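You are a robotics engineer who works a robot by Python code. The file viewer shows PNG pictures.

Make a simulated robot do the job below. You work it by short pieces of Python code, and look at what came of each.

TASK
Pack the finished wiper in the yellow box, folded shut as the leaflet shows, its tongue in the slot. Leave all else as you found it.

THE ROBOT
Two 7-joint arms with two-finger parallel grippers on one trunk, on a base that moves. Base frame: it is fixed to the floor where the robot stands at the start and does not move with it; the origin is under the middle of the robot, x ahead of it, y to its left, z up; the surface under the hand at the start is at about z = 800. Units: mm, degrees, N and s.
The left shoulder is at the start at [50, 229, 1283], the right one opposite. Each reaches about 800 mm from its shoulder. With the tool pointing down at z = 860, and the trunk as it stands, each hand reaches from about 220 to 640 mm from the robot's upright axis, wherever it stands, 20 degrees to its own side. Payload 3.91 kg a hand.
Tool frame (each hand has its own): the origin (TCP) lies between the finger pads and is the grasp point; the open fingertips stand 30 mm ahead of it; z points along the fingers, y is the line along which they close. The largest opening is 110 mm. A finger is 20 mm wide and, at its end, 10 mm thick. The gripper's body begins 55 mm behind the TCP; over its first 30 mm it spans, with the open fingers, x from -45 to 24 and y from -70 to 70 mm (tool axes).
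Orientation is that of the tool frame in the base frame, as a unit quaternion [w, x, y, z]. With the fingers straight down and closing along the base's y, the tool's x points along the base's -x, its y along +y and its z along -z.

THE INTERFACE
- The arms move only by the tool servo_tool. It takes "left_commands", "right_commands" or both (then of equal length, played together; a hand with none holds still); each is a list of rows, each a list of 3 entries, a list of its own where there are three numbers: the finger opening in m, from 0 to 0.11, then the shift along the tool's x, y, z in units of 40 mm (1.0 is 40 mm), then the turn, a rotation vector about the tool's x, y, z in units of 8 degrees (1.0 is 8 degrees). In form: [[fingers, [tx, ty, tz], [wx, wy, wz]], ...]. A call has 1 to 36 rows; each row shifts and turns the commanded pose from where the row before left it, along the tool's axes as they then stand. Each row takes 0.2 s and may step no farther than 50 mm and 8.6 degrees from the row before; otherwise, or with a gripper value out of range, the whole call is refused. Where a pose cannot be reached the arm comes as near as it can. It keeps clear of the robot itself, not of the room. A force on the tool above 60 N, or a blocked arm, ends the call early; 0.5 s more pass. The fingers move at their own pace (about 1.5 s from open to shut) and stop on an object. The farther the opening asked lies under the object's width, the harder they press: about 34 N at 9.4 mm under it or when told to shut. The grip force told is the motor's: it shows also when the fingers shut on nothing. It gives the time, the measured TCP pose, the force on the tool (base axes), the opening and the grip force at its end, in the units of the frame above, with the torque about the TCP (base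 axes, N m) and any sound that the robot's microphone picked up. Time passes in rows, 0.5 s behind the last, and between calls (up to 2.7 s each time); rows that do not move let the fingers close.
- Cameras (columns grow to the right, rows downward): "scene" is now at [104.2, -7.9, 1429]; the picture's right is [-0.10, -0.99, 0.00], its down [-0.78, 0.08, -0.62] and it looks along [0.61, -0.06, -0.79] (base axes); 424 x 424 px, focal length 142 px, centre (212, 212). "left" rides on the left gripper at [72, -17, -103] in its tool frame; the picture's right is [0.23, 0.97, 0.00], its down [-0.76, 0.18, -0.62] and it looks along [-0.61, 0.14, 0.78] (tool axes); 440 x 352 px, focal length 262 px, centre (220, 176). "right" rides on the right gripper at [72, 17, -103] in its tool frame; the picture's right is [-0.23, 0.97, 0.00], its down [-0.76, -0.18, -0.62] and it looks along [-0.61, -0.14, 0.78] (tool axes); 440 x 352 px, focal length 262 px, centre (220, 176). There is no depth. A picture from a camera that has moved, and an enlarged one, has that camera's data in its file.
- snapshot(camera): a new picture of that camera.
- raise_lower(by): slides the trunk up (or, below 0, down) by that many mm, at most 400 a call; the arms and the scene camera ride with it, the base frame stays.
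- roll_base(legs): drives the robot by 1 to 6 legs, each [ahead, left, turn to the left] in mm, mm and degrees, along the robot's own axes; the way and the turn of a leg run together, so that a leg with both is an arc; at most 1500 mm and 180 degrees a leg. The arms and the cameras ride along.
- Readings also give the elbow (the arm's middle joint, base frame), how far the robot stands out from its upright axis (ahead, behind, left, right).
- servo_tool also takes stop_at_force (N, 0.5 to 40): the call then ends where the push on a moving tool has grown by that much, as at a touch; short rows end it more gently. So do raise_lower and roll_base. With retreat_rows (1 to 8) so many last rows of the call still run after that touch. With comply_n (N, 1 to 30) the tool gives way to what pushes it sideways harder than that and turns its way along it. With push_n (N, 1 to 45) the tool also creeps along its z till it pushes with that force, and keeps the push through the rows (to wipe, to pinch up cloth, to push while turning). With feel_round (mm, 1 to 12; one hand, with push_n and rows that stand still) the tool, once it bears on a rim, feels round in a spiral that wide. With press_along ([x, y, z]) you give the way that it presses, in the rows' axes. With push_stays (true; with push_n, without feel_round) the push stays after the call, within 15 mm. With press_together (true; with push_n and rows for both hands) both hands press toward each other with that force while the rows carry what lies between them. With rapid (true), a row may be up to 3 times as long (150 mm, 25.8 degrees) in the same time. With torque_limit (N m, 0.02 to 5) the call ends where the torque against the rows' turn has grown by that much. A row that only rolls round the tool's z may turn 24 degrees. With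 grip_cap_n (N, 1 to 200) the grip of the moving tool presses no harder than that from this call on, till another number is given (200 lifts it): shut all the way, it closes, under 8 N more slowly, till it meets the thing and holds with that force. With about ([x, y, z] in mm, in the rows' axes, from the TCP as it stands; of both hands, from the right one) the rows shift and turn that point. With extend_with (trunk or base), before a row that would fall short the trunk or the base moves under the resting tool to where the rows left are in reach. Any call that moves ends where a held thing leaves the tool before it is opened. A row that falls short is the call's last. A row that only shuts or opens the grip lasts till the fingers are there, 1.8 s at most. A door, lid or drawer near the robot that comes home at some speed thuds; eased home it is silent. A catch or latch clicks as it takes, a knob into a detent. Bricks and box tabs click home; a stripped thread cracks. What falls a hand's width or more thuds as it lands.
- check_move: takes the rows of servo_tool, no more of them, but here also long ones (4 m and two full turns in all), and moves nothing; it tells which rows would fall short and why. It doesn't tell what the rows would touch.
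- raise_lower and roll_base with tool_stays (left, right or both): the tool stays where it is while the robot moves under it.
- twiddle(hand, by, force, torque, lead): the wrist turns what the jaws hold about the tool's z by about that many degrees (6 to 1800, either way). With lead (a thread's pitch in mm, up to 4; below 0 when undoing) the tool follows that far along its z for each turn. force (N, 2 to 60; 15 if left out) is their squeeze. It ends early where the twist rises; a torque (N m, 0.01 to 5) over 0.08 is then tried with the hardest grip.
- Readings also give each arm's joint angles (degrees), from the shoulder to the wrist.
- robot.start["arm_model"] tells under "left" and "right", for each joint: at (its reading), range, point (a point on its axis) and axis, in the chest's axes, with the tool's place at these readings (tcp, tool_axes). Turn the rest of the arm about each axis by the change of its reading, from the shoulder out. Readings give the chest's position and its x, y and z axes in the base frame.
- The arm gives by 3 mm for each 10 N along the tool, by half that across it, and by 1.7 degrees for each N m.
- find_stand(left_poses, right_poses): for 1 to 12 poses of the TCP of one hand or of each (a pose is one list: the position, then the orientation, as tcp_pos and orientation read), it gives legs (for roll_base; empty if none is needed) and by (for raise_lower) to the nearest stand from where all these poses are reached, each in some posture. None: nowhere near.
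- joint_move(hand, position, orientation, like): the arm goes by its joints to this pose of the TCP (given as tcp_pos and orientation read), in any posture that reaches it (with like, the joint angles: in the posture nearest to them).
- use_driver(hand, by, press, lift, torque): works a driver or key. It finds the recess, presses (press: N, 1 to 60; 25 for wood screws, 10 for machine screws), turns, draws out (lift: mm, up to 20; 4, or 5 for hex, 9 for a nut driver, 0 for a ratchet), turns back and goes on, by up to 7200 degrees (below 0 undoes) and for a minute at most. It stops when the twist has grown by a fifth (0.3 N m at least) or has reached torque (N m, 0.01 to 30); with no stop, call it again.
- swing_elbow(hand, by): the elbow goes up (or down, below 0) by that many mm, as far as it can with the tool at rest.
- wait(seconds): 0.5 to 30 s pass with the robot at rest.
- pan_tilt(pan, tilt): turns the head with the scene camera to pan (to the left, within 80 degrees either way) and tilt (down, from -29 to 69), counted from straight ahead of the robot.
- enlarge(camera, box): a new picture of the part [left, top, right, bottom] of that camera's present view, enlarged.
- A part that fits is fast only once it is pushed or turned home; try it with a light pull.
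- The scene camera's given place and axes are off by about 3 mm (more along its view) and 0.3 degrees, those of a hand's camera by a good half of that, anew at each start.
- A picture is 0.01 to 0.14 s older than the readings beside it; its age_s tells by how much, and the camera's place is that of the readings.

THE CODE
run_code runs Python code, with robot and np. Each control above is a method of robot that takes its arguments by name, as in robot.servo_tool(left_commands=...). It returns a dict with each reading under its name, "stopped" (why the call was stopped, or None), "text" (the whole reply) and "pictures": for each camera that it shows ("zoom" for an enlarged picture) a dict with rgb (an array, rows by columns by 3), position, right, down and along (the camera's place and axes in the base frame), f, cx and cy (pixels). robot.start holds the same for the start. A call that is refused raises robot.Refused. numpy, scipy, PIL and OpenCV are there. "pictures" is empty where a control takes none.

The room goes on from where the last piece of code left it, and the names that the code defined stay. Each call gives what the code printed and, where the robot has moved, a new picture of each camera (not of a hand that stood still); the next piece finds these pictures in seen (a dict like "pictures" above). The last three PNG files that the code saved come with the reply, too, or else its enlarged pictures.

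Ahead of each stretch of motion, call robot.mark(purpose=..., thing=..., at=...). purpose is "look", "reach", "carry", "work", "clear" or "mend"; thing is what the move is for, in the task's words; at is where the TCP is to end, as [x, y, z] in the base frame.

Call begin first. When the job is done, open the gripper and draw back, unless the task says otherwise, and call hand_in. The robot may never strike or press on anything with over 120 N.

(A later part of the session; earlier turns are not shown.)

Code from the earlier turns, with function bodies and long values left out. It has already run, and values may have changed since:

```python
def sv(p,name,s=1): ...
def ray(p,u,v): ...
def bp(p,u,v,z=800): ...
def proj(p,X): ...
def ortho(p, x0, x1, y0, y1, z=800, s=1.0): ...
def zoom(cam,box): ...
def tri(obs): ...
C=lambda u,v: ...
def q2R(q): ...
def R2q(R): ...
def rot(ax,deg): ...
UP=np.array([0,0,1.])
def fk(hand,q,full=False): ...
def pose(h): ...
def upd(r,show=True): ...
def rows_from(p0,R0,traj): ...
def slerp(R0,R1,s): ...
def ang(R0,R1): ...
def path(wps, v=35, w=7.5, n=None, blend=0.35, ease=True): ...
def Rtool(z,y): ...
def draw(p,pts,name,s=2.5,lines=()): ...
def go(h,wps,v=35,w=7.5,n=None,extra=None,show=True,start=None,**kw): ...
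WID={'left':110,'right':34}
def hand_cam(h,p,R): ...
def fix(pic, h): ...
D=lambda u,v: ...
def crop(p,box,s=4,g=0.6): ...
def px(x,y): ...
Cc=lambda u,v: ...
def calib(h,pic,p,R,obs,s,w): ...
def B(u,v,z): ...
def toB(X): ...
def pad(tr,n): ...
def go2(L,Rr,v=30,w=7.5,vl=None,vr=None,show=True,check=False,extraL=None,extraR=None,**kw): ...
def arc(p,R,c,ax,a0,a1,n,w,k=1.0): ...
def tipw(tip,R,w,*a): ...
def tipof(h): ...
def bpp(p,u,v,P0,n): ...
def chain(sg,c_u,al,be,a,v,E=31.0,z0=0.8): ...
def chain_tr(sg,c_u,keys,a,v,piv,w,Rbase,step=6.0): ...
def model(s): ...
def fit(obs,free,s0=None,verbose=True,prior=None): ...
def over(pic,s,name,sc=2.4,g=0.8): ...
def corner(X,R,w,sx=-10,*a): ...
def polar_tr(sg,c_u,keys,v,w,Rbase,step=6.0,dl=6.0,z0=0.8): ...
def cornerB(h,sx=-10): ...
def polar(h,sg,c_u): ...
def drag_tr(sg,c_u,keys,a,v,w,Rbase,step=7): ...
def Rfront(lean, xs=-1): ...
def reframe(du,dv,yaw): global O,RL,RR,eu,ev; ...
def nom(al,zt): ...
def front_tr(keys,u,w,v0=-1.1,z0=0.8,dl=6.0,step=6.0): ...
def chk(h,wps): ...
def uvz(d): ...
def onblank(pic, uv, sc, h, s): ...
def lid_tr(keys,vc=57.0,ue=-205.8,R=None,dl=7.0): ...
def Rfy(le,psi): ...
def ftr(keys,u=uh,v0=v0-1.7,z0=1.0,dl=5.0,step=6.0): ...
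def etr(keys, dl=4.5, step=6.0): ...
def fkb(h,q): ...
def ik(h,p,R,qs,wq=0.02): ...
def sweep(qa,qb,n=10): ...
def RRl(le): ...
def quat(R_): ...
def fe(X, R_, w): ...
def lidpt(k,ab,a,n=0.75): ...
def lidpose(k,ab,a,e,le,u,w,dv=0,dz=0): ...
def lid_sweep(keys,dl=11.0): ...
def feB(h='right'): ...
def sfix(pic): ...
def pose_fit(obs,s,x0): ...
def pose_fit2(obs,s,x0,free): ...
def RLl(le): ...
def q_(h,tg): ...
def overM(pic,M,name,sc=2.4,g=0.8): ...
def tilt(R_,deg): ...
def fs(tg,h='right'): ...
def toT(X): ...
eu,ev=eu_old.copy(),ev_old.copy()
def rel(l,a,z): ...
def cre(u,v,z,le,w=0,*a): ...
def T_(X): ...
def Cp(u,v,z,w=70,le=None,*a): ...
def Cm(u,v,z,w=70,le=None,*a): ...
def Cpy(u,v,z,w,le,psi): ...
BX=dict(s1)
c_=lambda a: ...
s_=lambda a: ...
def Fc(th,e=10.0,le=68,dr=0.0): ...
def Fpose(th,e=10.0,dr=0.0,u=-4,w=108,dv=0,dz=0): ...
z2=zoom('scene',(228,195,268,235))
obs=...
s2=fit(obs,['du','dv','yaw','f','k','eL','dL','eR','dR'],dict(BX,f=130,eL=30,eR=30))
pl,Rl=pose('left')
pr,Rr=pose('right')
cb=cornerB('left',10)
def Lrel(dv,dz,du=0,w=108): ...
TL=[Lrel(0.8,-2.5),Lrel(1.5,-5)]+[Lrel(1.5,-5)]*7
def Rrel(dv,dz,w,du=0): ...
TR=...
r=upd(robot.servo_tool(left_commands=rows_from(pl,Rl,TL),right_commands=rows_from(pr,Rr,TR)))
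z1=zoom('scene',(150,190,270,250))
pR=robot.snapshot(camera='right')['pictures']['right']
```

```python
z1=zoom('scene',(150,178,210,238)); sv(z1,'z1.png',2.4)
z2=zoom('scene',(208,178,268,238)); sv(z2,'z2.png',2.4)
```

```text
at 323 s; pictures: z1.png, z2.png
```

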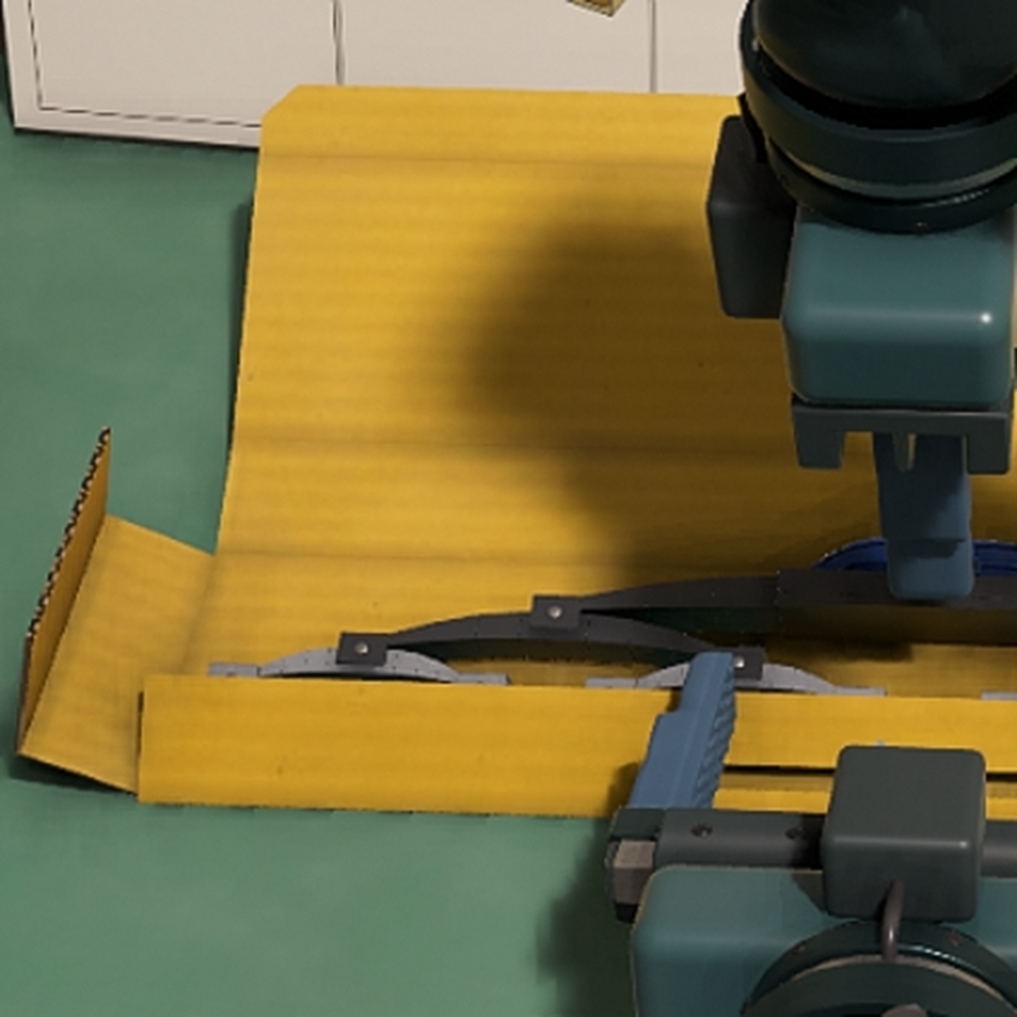

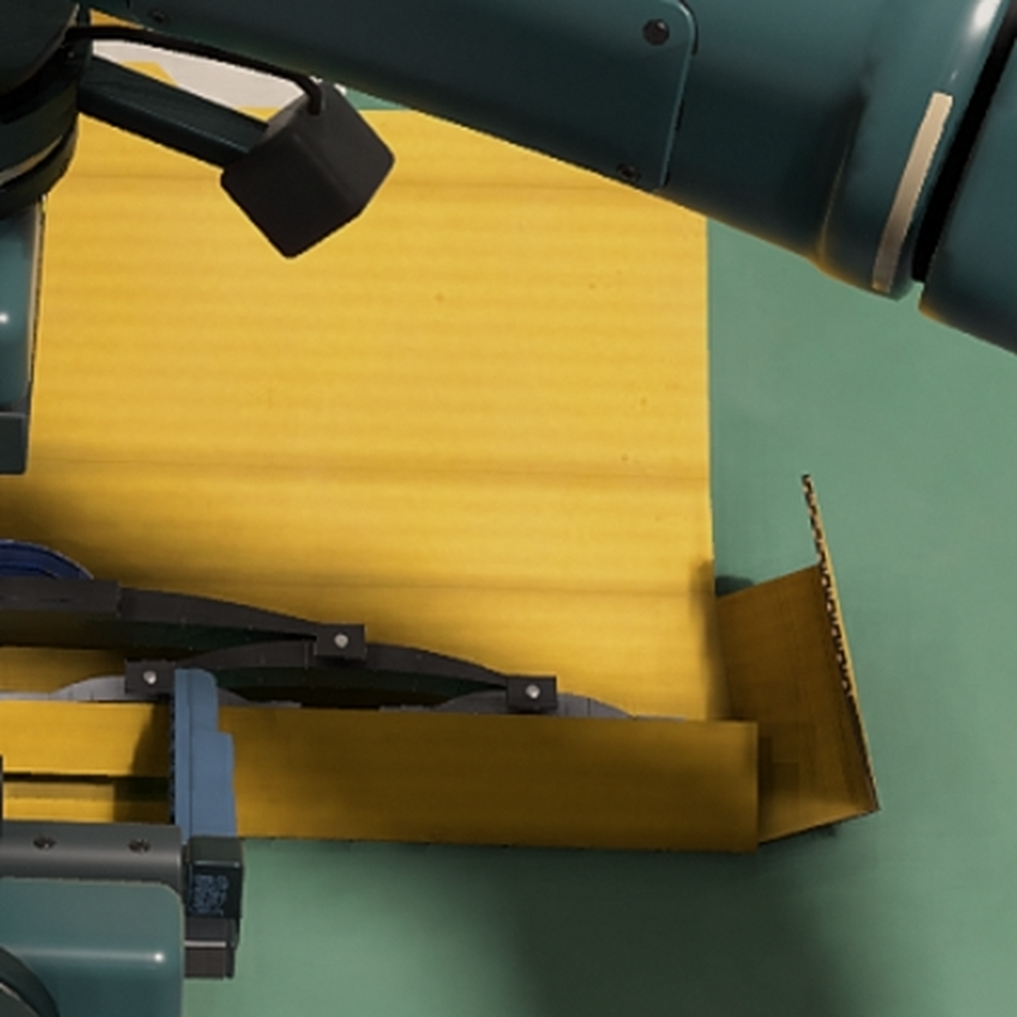

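```python
obs=[(sfix(z1),2.4,{'P0L':(262,121),'P1L':(299,85),'LL':(258,155),'KL':(231,437),'BbL':(216,553),'FL':(145,675),'BfL':(138,797),'EfL':(18,753),'EbL':(107,515),'DfL':(29,638),'DbL':(106,428)}),
     (sfix(z2),2.4,{'T2R':(151,62),'KR':(711,483),'BbR':(716,599),'FR':(757,724),'BfR':(757,847),'EfR':(878,810),'EbR':(820,567),'DfR':(848,696),'DbR':(807,475)})]
s2=fit(obs,['du','dv','yaw','f','k','l','eL','dL','eR','dR'],dict(s2,p=0))
M=model(s2); print({k:toB(M[k]) for k in('KL','LL','P1L','P1R','T2L','T2R')})
print('leaflet corners',toB(bp(sfix(z1),13/2.4,130/2.4)),toB(bp(sfix(z2),343/2.4,92/2.4)))
zs=zoom('scene',(130,110,250,230)); sv(zs,'zs.png',2.4)
```

```text
{'du': 0.4, 'dv': -0.6, 'yaw': -0.0, 'f': 141.5, 'k': 22.2, 'l': 6.4, 'eL': 37.2, 'dL': 71.4, 'eR': 35.2, 'dR': 74.4} res mm [-0.1 -1.2  0.2 -0.1 -0.1  0.8  0.5  0.2  0.1  1.9 -0.5 -1.7  0.5  0.6
  1.   0.5  0.3  0.3 -0.2  0.3  0.2 -0.1  2.   0.6 -0.8 -1.3 -0.7  1.
  0.1 -1.9 -1.   0.5 -1.8  0.8  0.4 -0.2  0.4 -0.1 -0.3  0.5]
{'KL': array([207. , 112.4,  14.8]), 'LL': array([207. , 185.4,  54.7]), 'P1L': array([196.8, 205.3,  65.5]), 'P1R': array([-195.6,  205.5,   65.5]), 'T2L': array([ 49.6, 216.3,  71.5]), 'T2R': array([-48.4, 216.4,  71.5])}
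leaflet corners [318.9 255.3   0. ] [-110.8  290.     0. ]
at 323 s; pictures: zs.png
```

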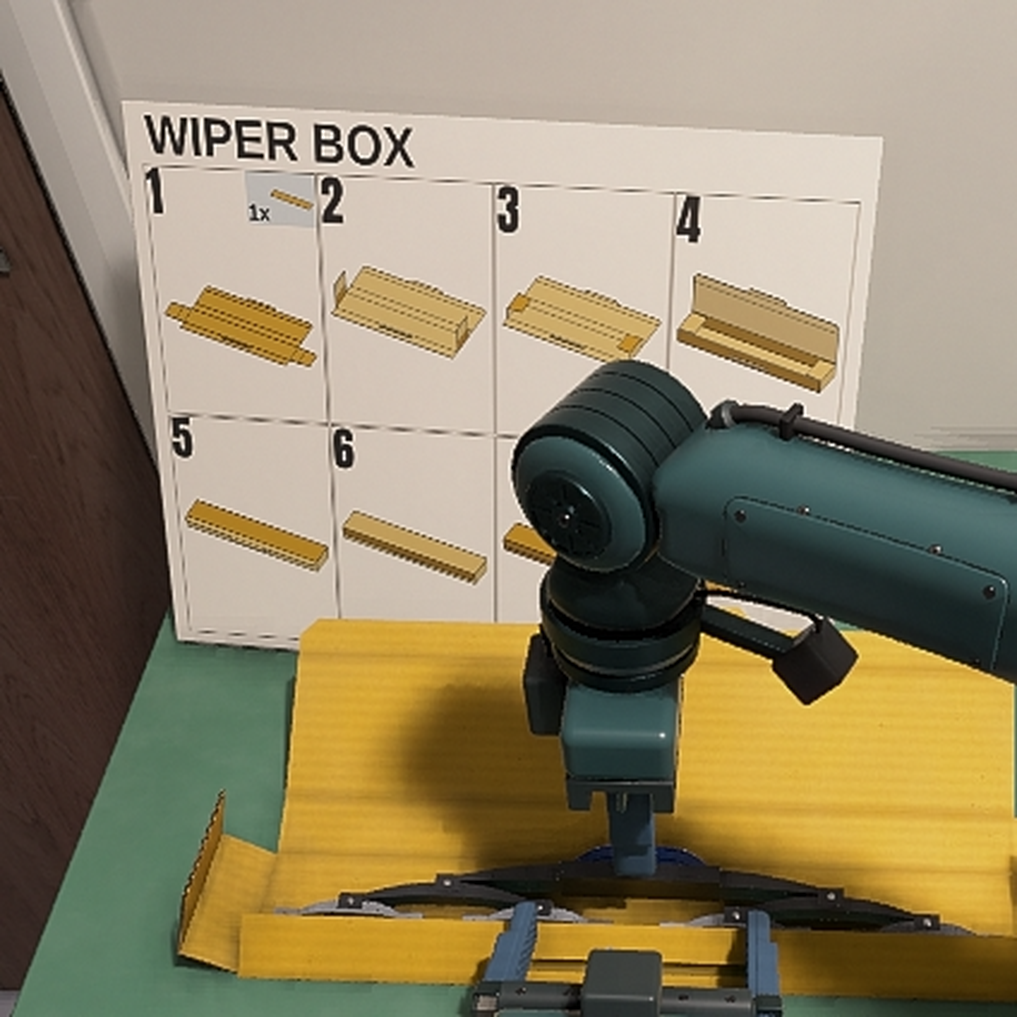

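```python
A_=B(-75.8,225.6,0); B_=B(318.9,255.3,0); eb=(B_-A_)/np.linalg.norm(B_-A_)
for pic,uv,P0 in((sfix(zs),(883,138),A_),(sfix(zs),(121,100),B_),(sfix(z2),(343,92),A_)):
    d=ray(pic,uv[0]/2.4,uv[1]/2.4); t=((P0-pic['position'])@eb)/(d@eb); print(toB(pic['position']+t*d))
BX=dict(s2)
pr,Rr=pose('right')
for le in (10,20,30):
    for tg in (lidpose(22,29,107,18,le,-80,0,dv=6),lidpose(22,29,107,-15,le,-80,0,dv=22)):
        print(le,toB(tg[0]),chk('right',[tg]))
```

```text
[ -10.7 -640.1  647.3]
[307.3 409.5 262.8]
[ -13.7 -600.2  758.4]
10 [-80.  220.9  79.3] every row is in reach
10 [-80.  231.1 111.8] right hand would fall short: row 1 (row 1: the arm is stretched; short by 11.0 mm and 1.0 degrees; the last pose is in reach with the trunk moved by -50.0 mm; with extend_with the robot looks for a place from which the rows are in reach)
20 [-80.  218.4  80.5] every row is in reach
20 [-80.  223.1 111.5] every row is in reach
30 [-80.  215.8  81.2] every row is in reach
30 [-80.  215.3 109.8] every row is in reach
at 323 s; pictures: scene
```

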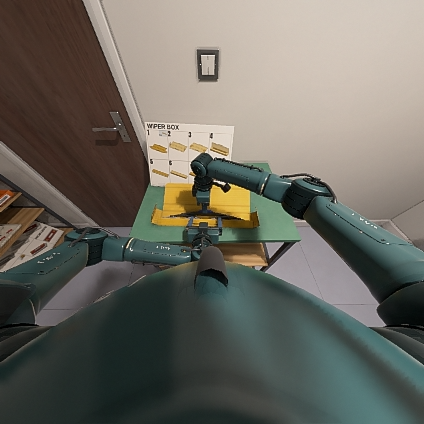

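```python
pl,Rl=pose('left'); pr,Rr=pose('right')
LH=22
pre_=lidpose(22,29,107,4,LH,-80,0,dv=13)
Rw=[(B(-28,108,102),slerp(Rr,RRl(LH),0.4),20),(B(-72,185,121),RRl(LH),0),(B(-80,216,114),RRl(LH),0),pre_]
print(toB(pre_[0]))
Lw=[(pl+1.5*ev-3*UP,Rl,108),(pl+2.5*ev-6.0*UP,Rl,108)]
go2(Lw,Rw,vl=2,vr=26,check=True)
robot.mark(purpose='reach',thing='lid of the yellow box',at=[float(x) for x in pre_[0]])
r=go2(Lw,Rw,vl=2,vr=26)
print(toB(pose('right')[0]),cornerB('left',10),uvz(np.array(r['left_ft_force'])),uvz(np.array(r['right_ft_force'])))
pR=robot.snapshot(camera='right')['pictures']['right']
over(fix(pR,'right'),dict(BX,f=152),'o1.png')
z1=zoom('scene',(150,160,280,250)); sv(z1,'z1.png',2.4)
```

```text
[-80.  219.6  93.6]
10 every row is in reach
t 326.0 stopped: None
  left [834.2, 216.7, 835.4] F [2.6, 4.2, 15.9] M [-0.31, -0.35, 0.05] w 107.3 g 0.0 q [47.8, 21.4, -102.0, 104.8, -25.4, -86.5, 102.2]
  right [768.6, -6.5, 893.6] F [0.4, 0.1, 0.7] M [0.01, -0.03, 0.02] w 0.0 g 26.7 q [74.8, 5.0, -82.4, 46.2, 58.9, -68.4, -42.8]
  | left joints allow a turn about the tool's z of: [320.0, -110.0]
  | right joints allow a turn about the tool's z of: [240.0, -130.0]
[-78.9 218.3  93.6] [-2.9 22.8 15.3] [ 2.79 -4.08 15.9 ] [ 0.4  -0.08  0.7 ]
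at 326 s; pictures: scene, right, o1.png, z1.png
```

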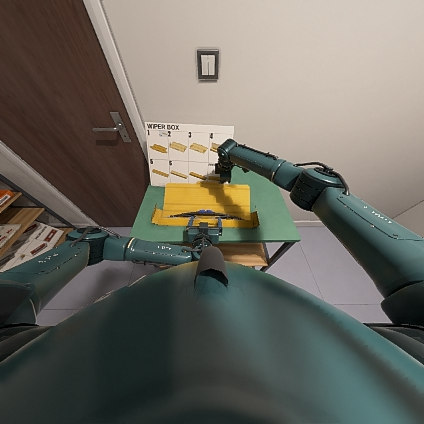

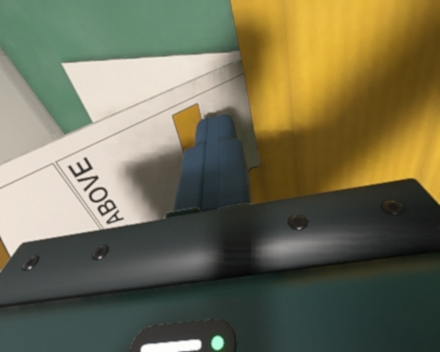

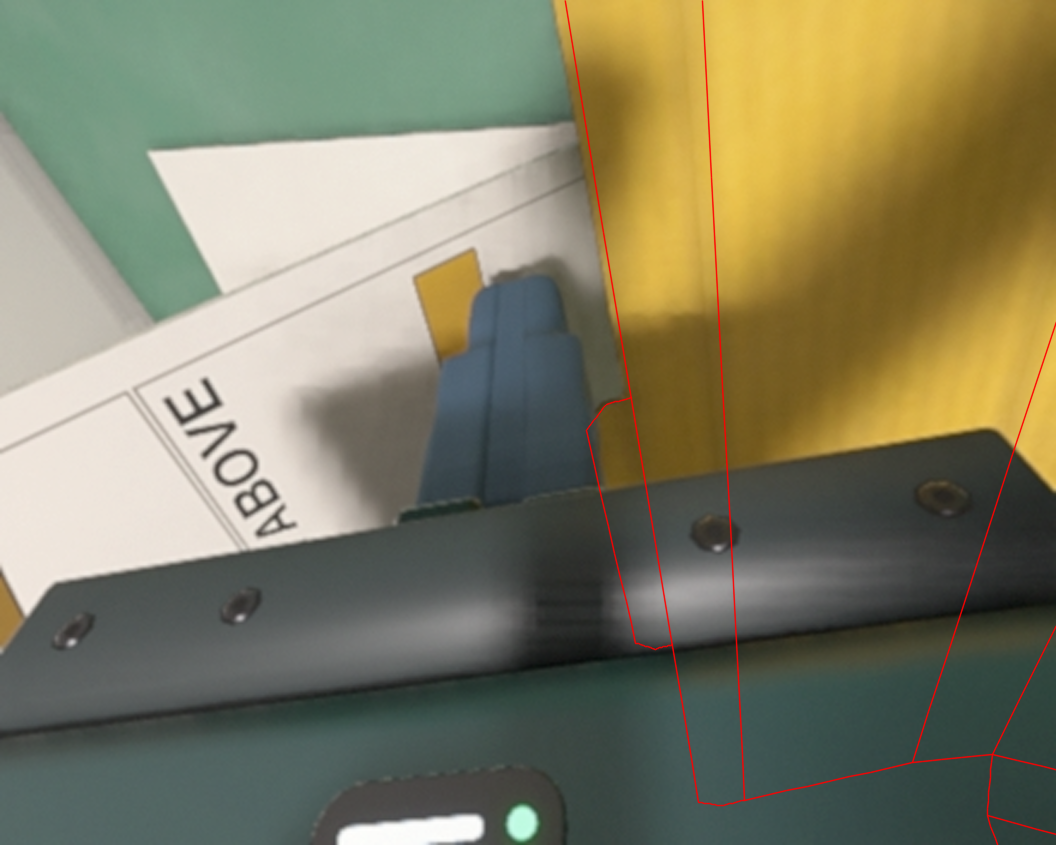

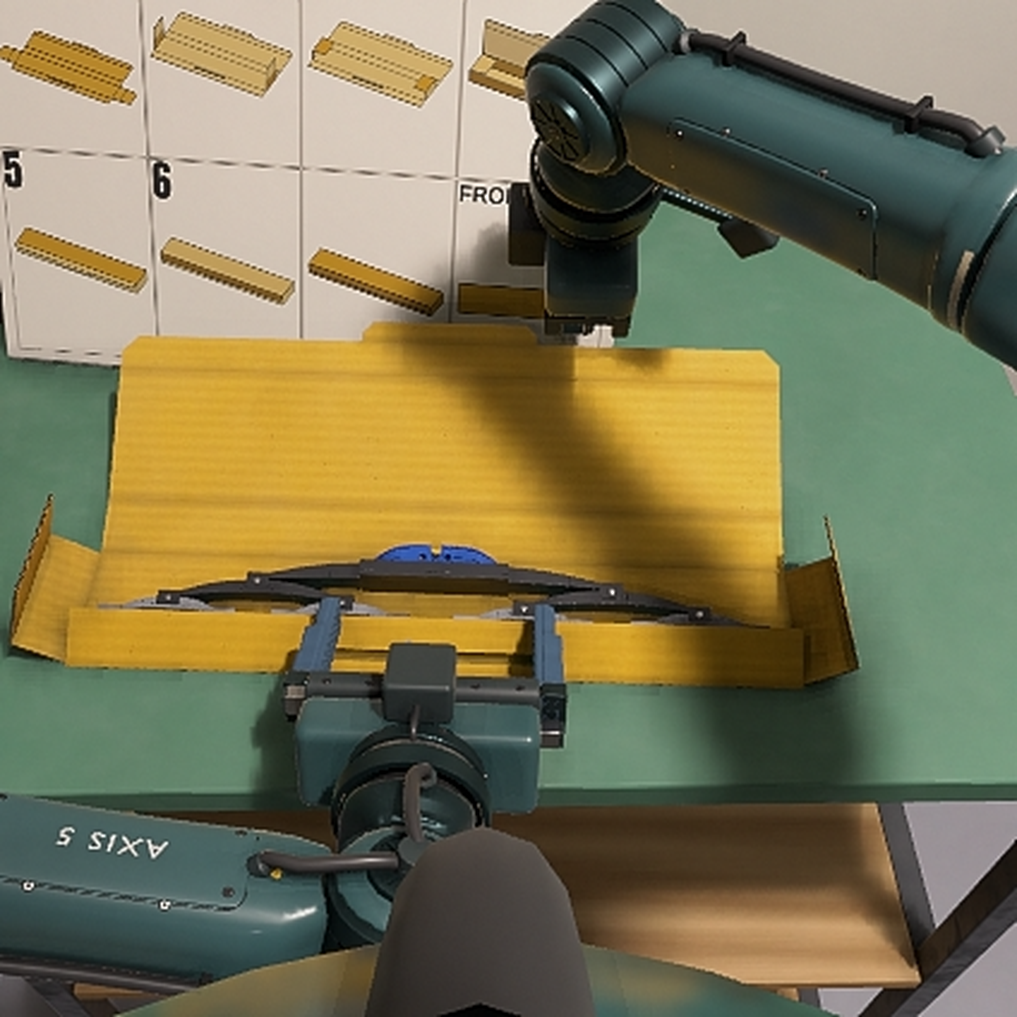

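```python
fR=fix(pR,'right')
print('leaflet corner',toB(bp(fR,635/2.4,117/2.4)),'stand',toB(bp(fR,147/2.4,152/2.4)))
zr=zoom('right',(180,60,300,200)); sv(zr,'zr.png',2)
z1=zoom('scene',(160,178,210,208)); sv(z1,'z1.png',2.4)
z2=zoom('scene',(205,178,255,208)); sv(z2,'z2.png',2.4)
```

```text
leaflet corner [-101.1  215.1    0. ] stand [-113.9  411.4    0. ]
at 326 s; pictures: zr.png, z1.png, z2.png
```

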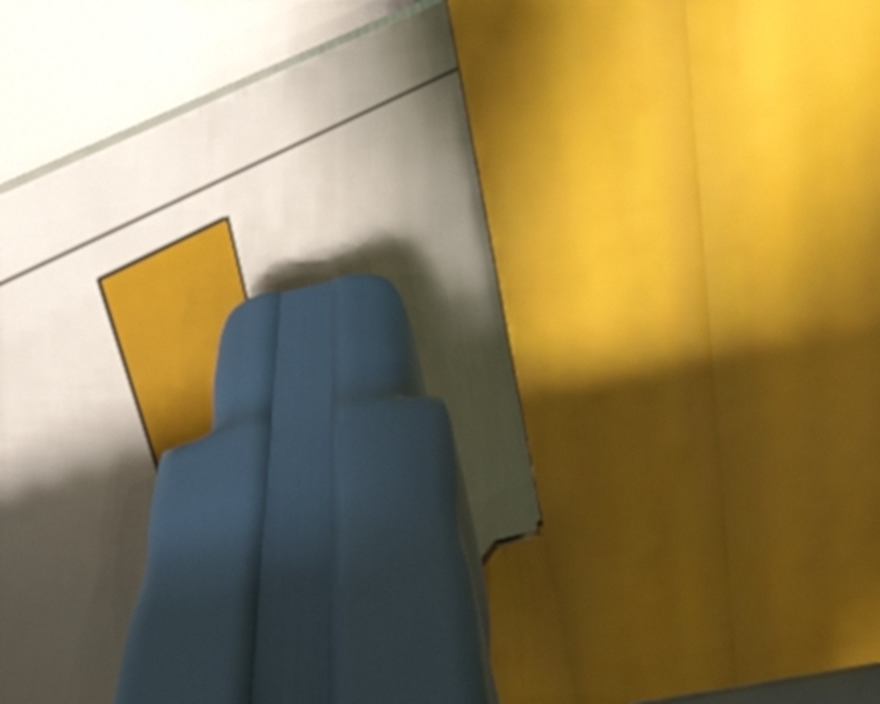

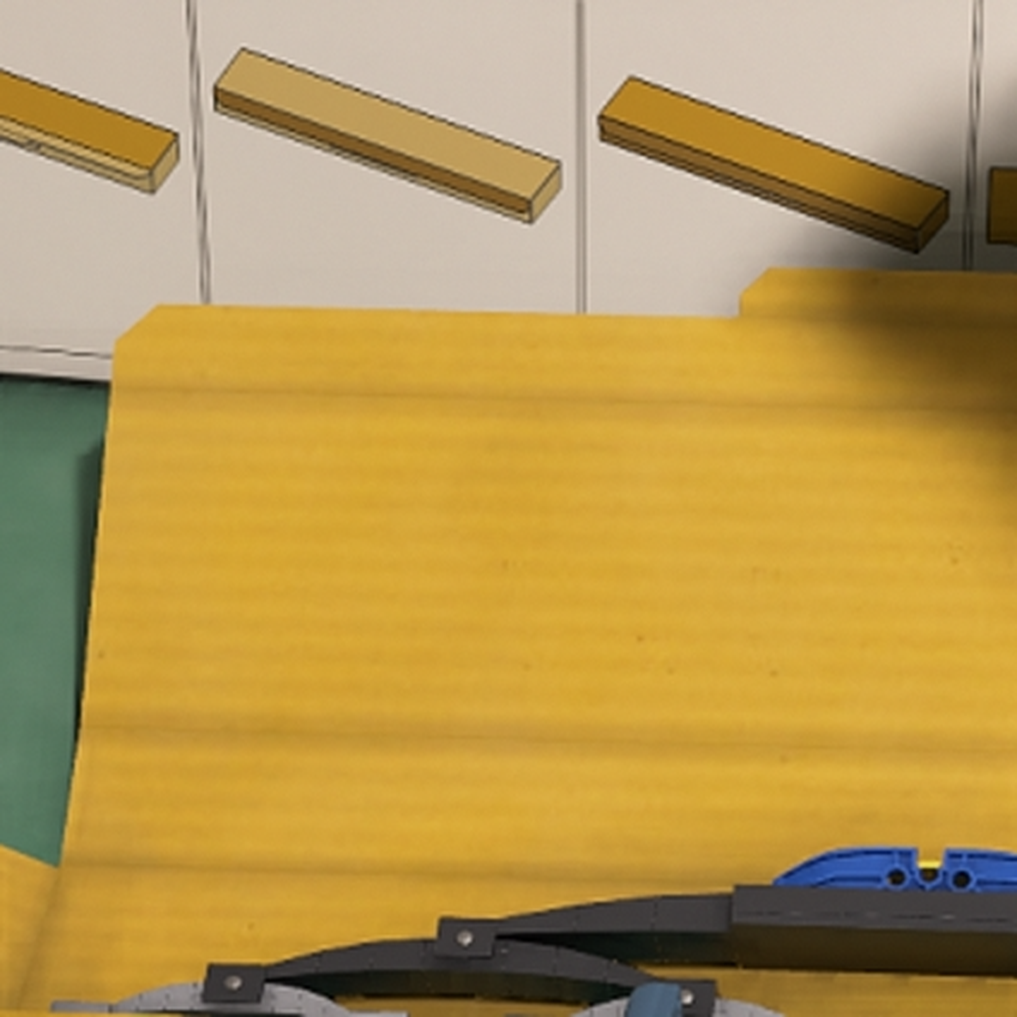

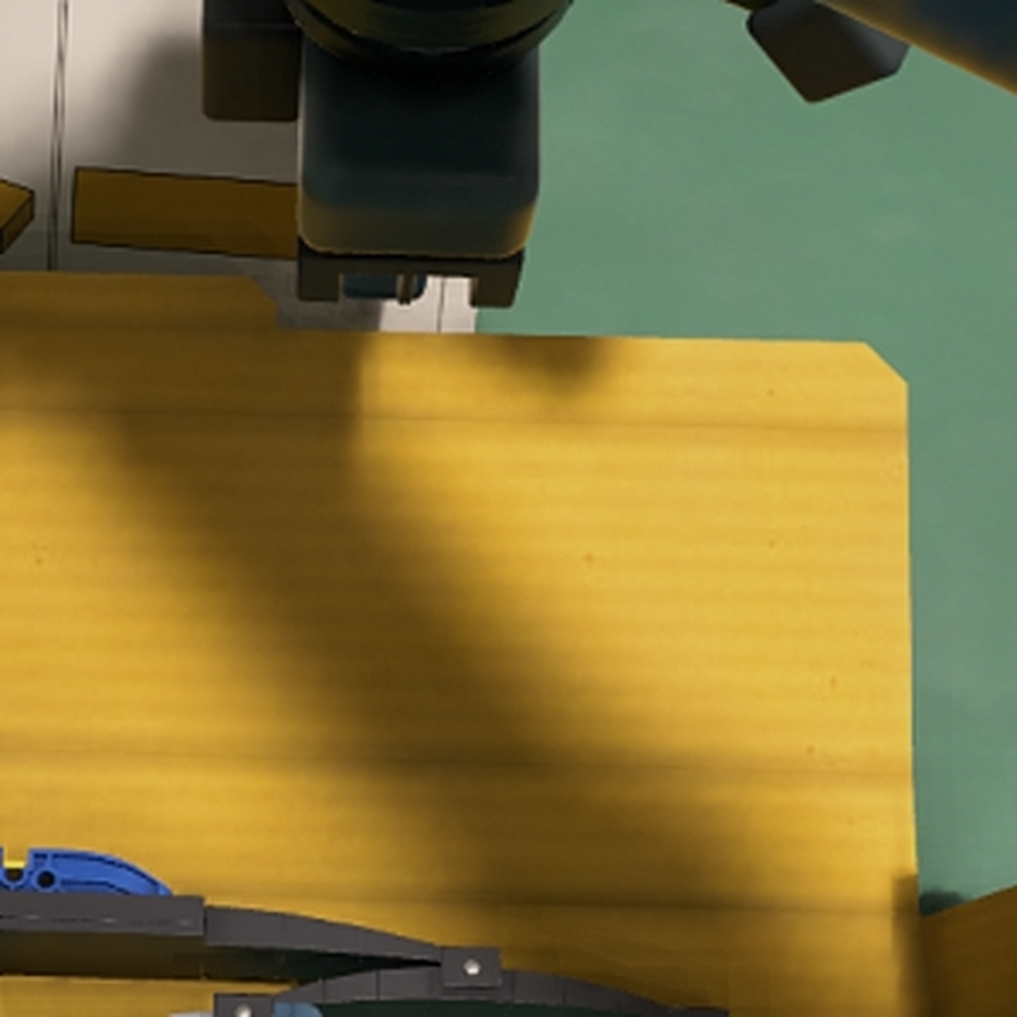

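```python
X,res=tri([(fix(zr,'right'),541/2,526/2),(sfix(z2),278/2.4,330/2.4)]); print(toB(X),res)
obs=[(sfix(z1),2.4,{'P0L':(115,343),'P1L':(160,304),'T0L':(739,317),'T2L':(772,268),'LL':(110,387),'KL':(79,731),'BbL':(60,866)}),
     (sfix(z2),2.4,{'P0R':(908,383),'P1R':(865,342),'T0R':(278,330),'T2R':(245,277),'LR':(908,431),'KR':(913,775),'BbR':(919,915)}),
     (fix(zr,'right'),2,{'T0R':(541,526),'T1R':(495,541)})]
s3=fit(obs,['du','dv','yaw','k','l'],dict(s2,p=0))
M=model(s3); print(toB(M['T0R']),toB(M['KR']))
pr,Rr=pose('right'); print('fe',toB(pr+Rr@np.array([0,10,30.])))
# finger outline in the tool frame (near face x=+10)
fz=fix(zr,'right')
for uv in((385,278),(415,395),(443,402),(470,560),(487,690),(245,298),(213,430),(163,455),(120,700)):
    d=ray(fz,uv[0]/2,uv[1]/2); o=Rr.T@(fz['position']-pr); dd=Rr.T@d; t=(10-o[0])/dd[0]; print(uv,np.round(o+t*dd,1))
```

```text
[-55.2 207.1  64.9] [0.2 0.2]
{'du': -0.3, 'dv': 1.0, 'yaw': -0.1, 'k': 20.8, 'l': 8.4} res mm [ 0.1 -0.3  0.2 -0.2 -0.5 -0.1 -1.5  0.   0.3  1.   0.9 -1.   0.5  1.3
 -0.4 -0.1 -0.5 -0.2 -0.  -0.6  1.9  0.1 -0.2  0.4 -0.5 -0.4 -0.2  1.3
  0.1  0.2 -0.6  0.1]
[-55.3 206.9  65.6] [-206.6  114.8   14. ]
fe [-78.8 220.2  62. ]
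(385, 278) [10.   9.4 25. ]
(415, 395) [10.  11.5  0.4]
(443, 402) [10.  14.  -1.7]
(470, 560) [ 10.   14.6 -24.7]
(487, 690) [ 10.   14.6 -38.8]
(245, 298) [10.  -5.9 27.4]
(213, 430) [10.  -7.4  1.3]
(163, 455) [ 10.  -12.   -1.3]
(120, 700) [ 10.  -11.6 -33.6]
at 326 s; pictures: none, as the robot has not moved
```

```python
pr,Rr=pose('right')
k0=(21,29.3,106.4,19,22,-80,0,1,0)
tr_=[lidpose(21,29.3,106.4,9,22,-80,0,10,0),lidpose(21,29.3,106.4,15,22,-80,0,6,0),lidpose(21,29.3,106.4,19,22,-80,0,3,0),lidpose(*k0)]
tr_+=lid_sweep([k0,(24,34,106.4,19,22,-80,0,1,0)],dl=6)+lid_sweep([(24,34,106.4,19,22,-80,0,1,0),(30,43,106.4,19,22,-80,0,1,0),(39,59,106.4,19,22,-80,0,1,0),(48,79,106.4,19,22,-80,0,1,0),(52,88,106.4,19,22,-80,0,1,0)],dl=11)
print(len(tr_),[tuple(toB(t[0])[1:]) for t in tr_][-1])
rows=rows_from(pr,Rr,tr_); t=robot.check_move(right_commands=rows)['text']; print(t[:200])
if t.startswith('every'):
    robot.mark(purpose='work',thing='back wall and lid of the yellow box: fold them up',at=[float(x) for x in tr_[-1][0]])
    r=upd(robot.servo_tool(right_commands=rows))
    print(toB(pose('right')[0]),toB(tr_[-1][0]),cornerB('left',10),uvz(np.array(r['left_ft_force'])),uvz(np.array(r['right_ft_force'])))
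    pR=robot.snapshot(camera='right')['pictures']['right']
    over(fix(pR,'right'),dict(s3,f=148,k=52,l=36),'o1.png')
    z1=zoom('scene',(145,150,275,245)); sv(z1,'z1.png',2.4)
```

```text
18 (np.float64(112.5), np.float64(149.8))
every row is in reach
t 329.9 stopped: None
  left [833.9, 216.3, 835.3] F [0.7, 2.7, 15.6] M [-0.3, -0.32, 0.09] w 107.3 g 0.0 q [47.8, 21.3, -102.0, 104.7, -25.3, -86.4, 102.2]
  right [760.2, 99.4, 948.7] F [-0.4, -1.1, 2.6] M [0.01, -0.02, 0.06] w 0.0 g 26.3 q [76.7, 20.5, -82.6, 87.2, 57.0, -83.5, -21.6]
  | right joints allow a turn about the tool's z of: [240.0, -160.0]
[-82.4 112.1 148.7] [-80.  112.5 149.8] [-3.3 23.1 15.1] [ 0.82 -2.66 15.6 ] [-0.45  1.08  2.6 ]
at 330 s; pictures: scene, right, o1.png, z1.png
```

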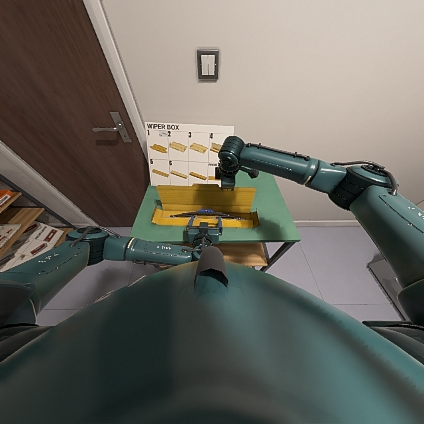

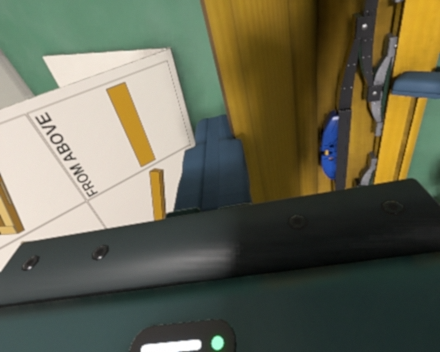

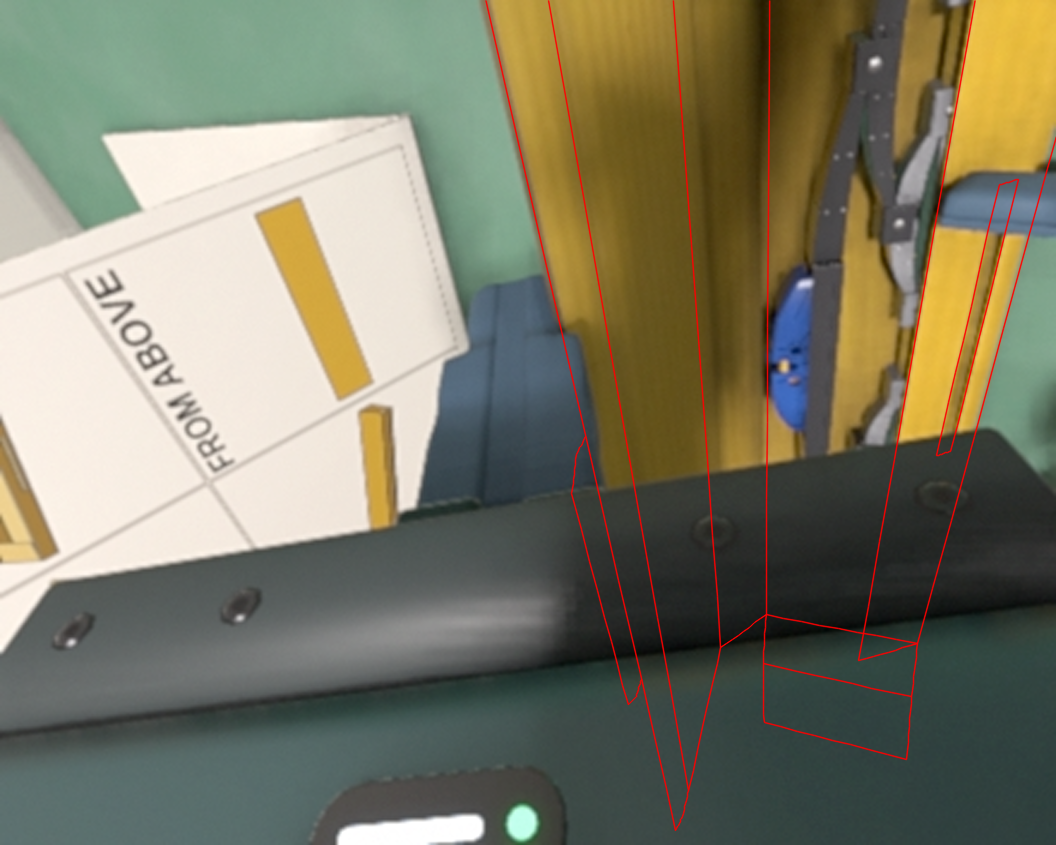

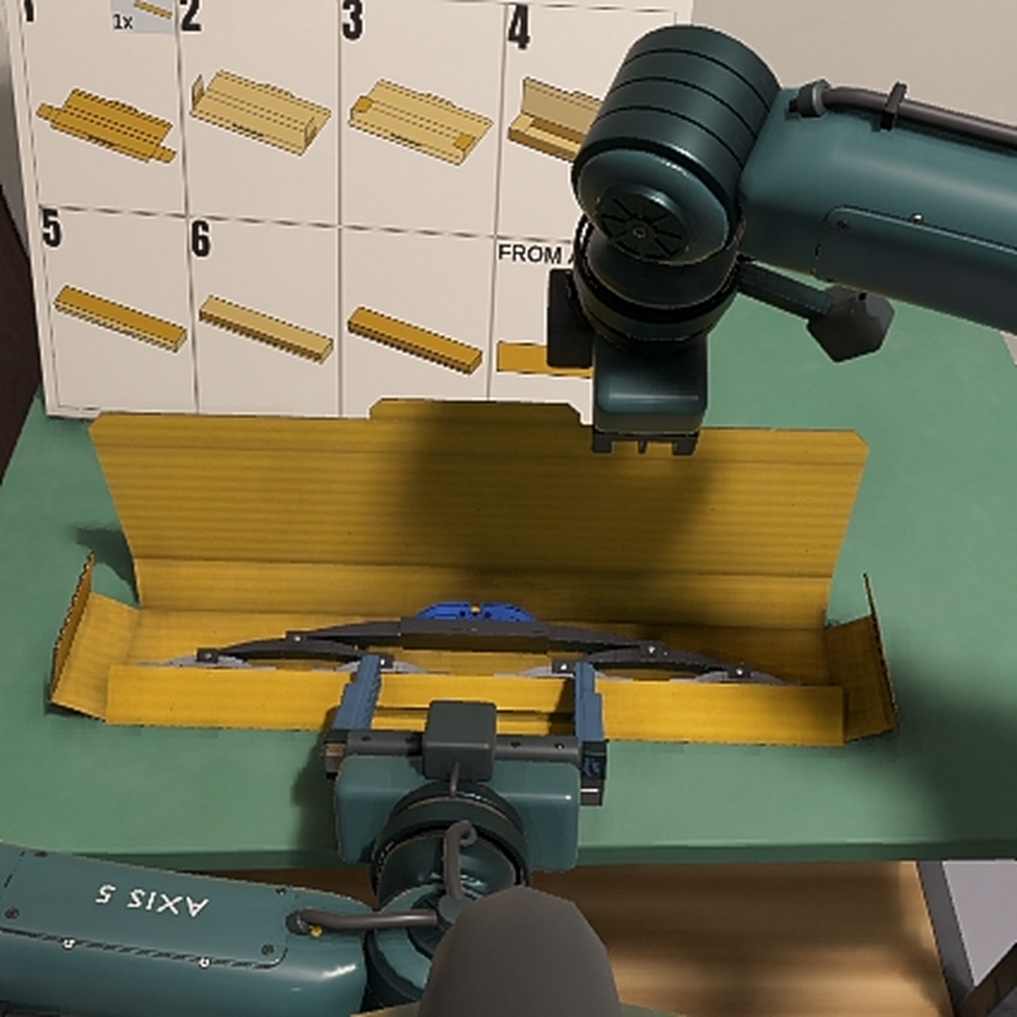

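```python
pl,Rl=pose('left')
cmd0=corner(B(-3.3,24.0,6.4),Rl,108,10)
def Fo(th,ov,oz): 
    X=Fc(th,7.8); return corner(B(-4,X[0]+1+ov,X[1]+oz),Rfront(68),108,10)
tl=[Fo(148,1,-5.5),Fo(146,1,-3.5),Fo(140,1.2,-3),Fo(133,1.4,-2.6),Fo(126,1.4,-2.2),Fo(119,1.2,-1.8),Fo(112,1,-1.4),Fo(105,0.8,-1),Fo(98,0.6,-0.7),Fo(91,0.4,-0.4),Fo(84,0.2,-0.2),Fo(79,0,0),Fo(77,0,0)]
robot.mark(purpose='work',thing='front wall of the yellow box: ease it back to upright',at=[float(x) for x in tl[-1][0]])
r=upd(robot.servo_tool(left_commands=rows_from(cmd0[0],Rl,tl+[tl[-1]]*2)))
print(toB(pose('right')[0]),cornerB('left',10),np.round(Fc(77,7.8),1),uvz(np.array(r['left_ft_force'])),uvz(np.array(r['right_ft_force'])))
z1=zoom('scene',(148,185,198,235)); sv(z1,'z1.png',2.4)
z2=zoom('scene',(218,185,268,235)); sv(z2,'z2.png',2.4)
pR=robot.snapshot(camera='right')['pictures']['right']
over(fix(pR,'right'),dict(s3,f=77,k=52,l=36),'o1.png')
```

```text
t 333.0 stopped: None
  left [833.1, 249.6, 848.7] F [-0.1, -0.7, 1.2] M [-0.01, 0.0, 0.01] w 107.3 g 0.1 q [46.9, 22.5, -102.4, 112.4, -24.6, -92.0, 100.2]
  right [760.1, 98.1, 947.6] F [-0.4, -0.7, 1.7] M [0.03, 0.03, 0.03] w 0.0 g 26.3 q [76.6, 20.5, -82.6, 87.2, 57.1, -83.5, -21.6]
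  | left joints allow a turn about the tool's z of: [320.0, -110.0]
[-82.5 113.4 147.6] [ -2.7 -10.9  27.7] [-11.3  26.7] [-0.13  0.69  1.2 ] [-0.43  0.68  1.7 ]
at 334 s; pictures: scene, left, z1.png, z2.png, o1.png
```

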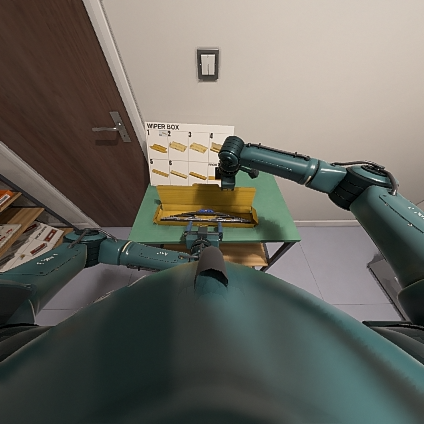

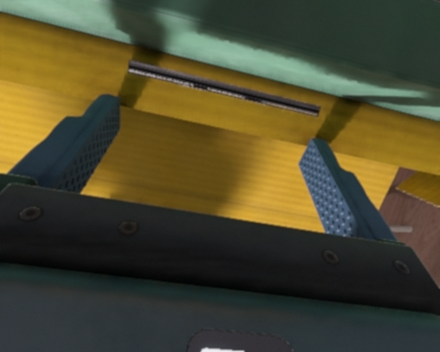

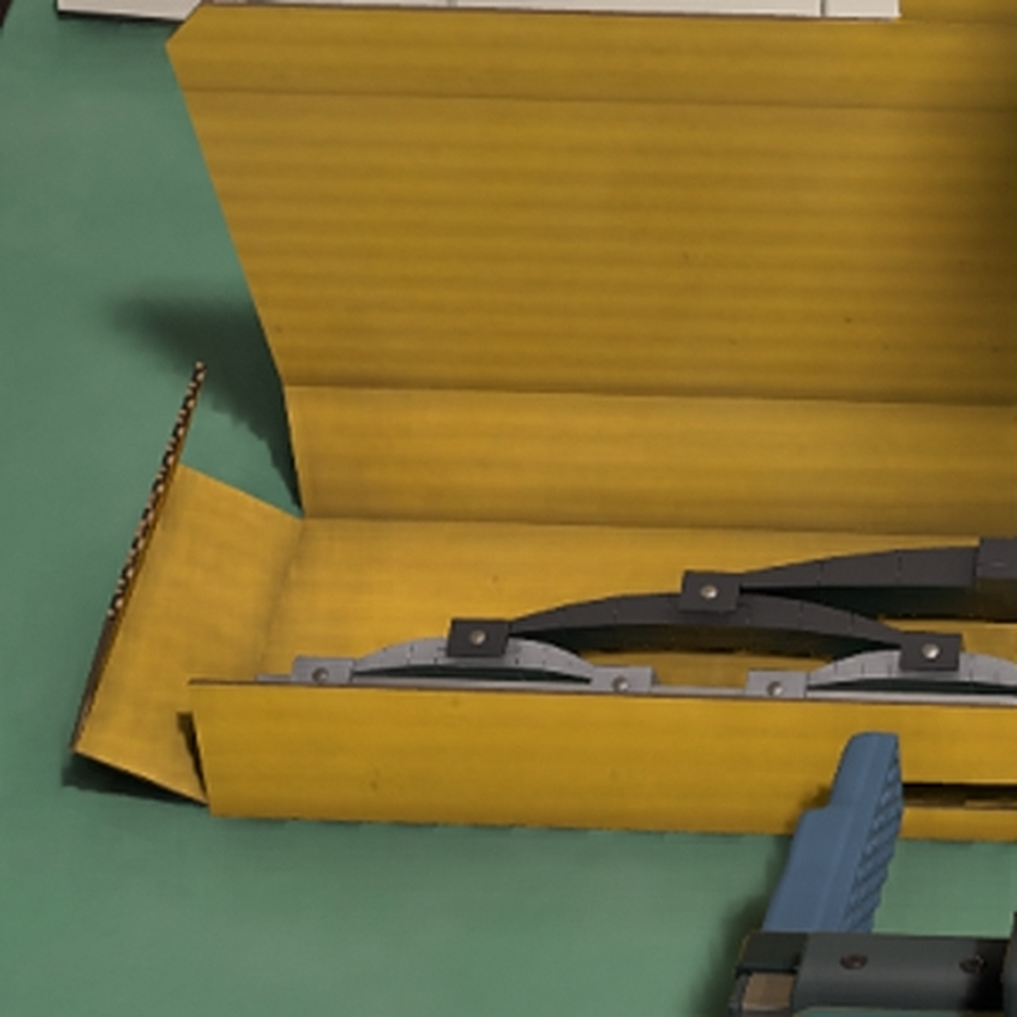

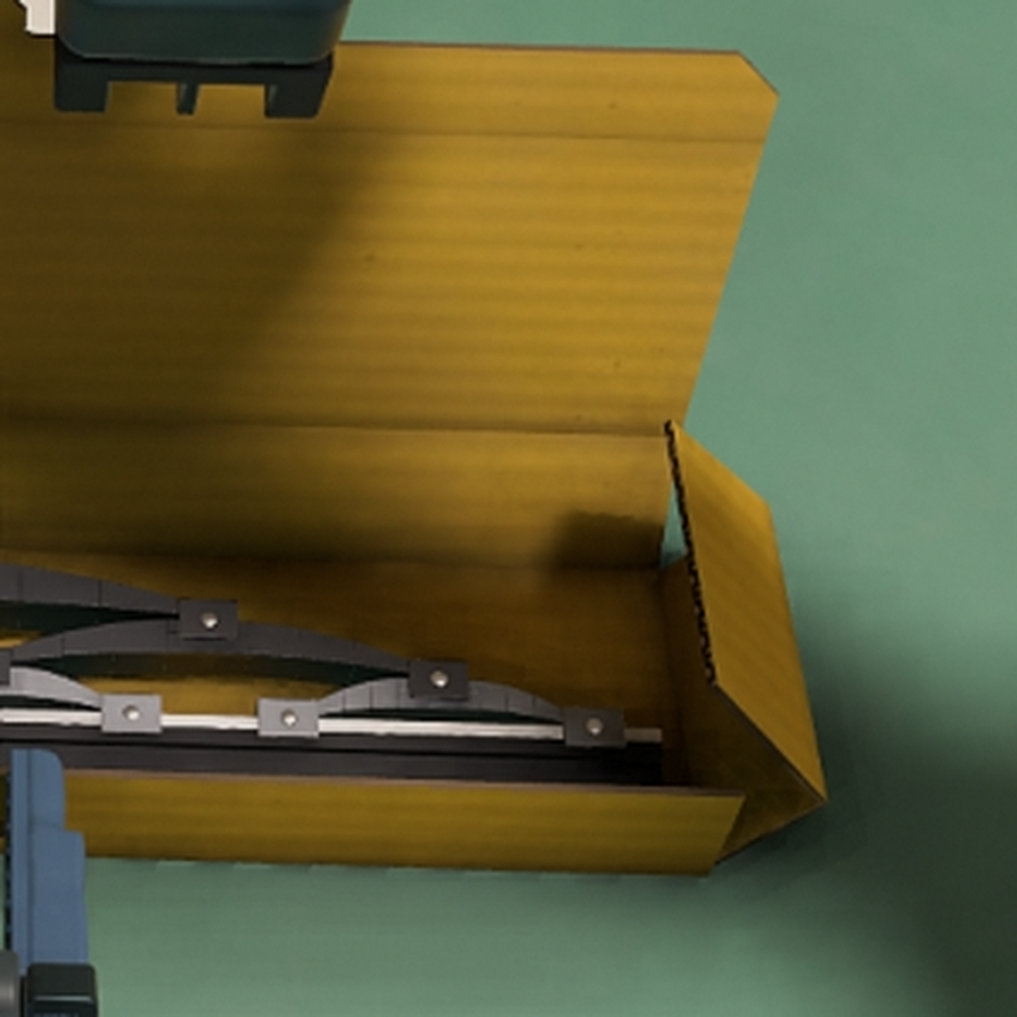

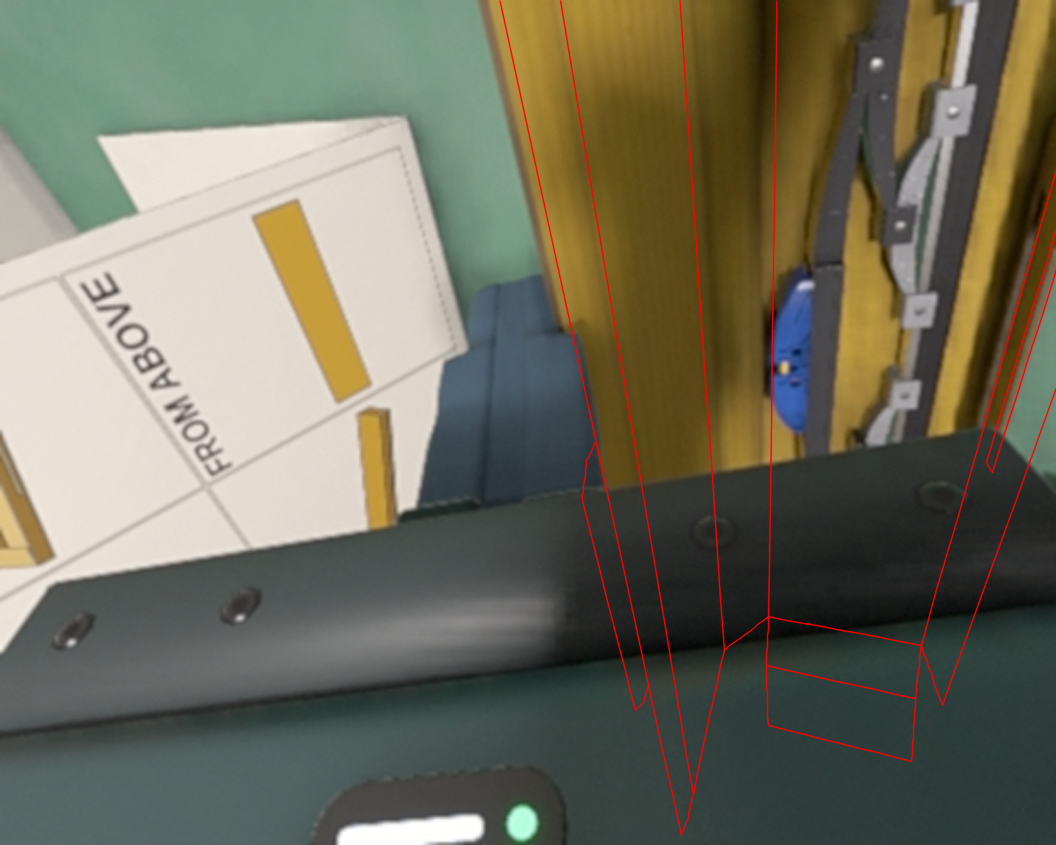

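```python
obs=[(sfix(z1),2.4,{'P0L':(165,44),'LL':(182,90),'KL':(285,385),'BbL':(304,518),'FL':(189,682),'BfL':(210,811),'EfL':(73,750),'EbL':(178,463),'DfL':(110,617),'DbL':(201,363)}),
     (sfix(z2),2.4,{'P0R':(779,94),'P1R':(738,52),'LR':(768,141),'BbR':(660,570),'FR':(744,793),'BfR':(711,870),'EfR':(827,800),'EbR':(772,507),'DfR':(712,683),'DbR':(668,421)})]
s4=fit(obs,['du','dv','yaw','f','k','l','eL','dL','eR','dR'],dict(s3,f=100,k=52,l=36))
M=model(s4); print({k:toB(M[k]) for k in('DbL','DbR','FL','P1R')})
zc=zoom('scene',(150,215,165,230)); sv(zc,'zc.png',2)
zd=zoom('scene',(248,217,263,232)); sv(zd,'zd.png',2)
pL=robot.snapshot(camera='left')['pictures']['left']; over(fix(pL,'left'),s4,'o1.png')
```

```text
{'du': -0.9, 'dv': 2.1, 'yaw': 0.2, 'f': 95.2, 'k': 70.6, 'l': 13.8, 'eL': 36.5, 'dL': 77.9, 'eR': 53.4, 'dR': 77.3} res mm [ 0.2 -1.1  0.1 -0.4 -0.3 -0.5  1.6 -0.1 -2.9  4.2  1.9 -1.7  1.   0.
  0.7  0.5 -0.2 -0.   0.1  0.5  0.8  0.2  0.8  0.1  0.2  0.7 -0.2  0.9
 -0.6 -5.  -1.1 -0.2 -0.9  1.4 -1.4  0.7  0.2  0.4  0.3  0.7]
{'DbL': array([211.6,  76.7,  60.9]), 'DbR': array([-196.5,   75.4,   60.4]), 'FL': array([205.6,   5.9,  35.1]), 'P1R': array([-197.4,  103.5,  140.6])}
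at 334 s; pictures: zc.png, zd.png, o1.png
```

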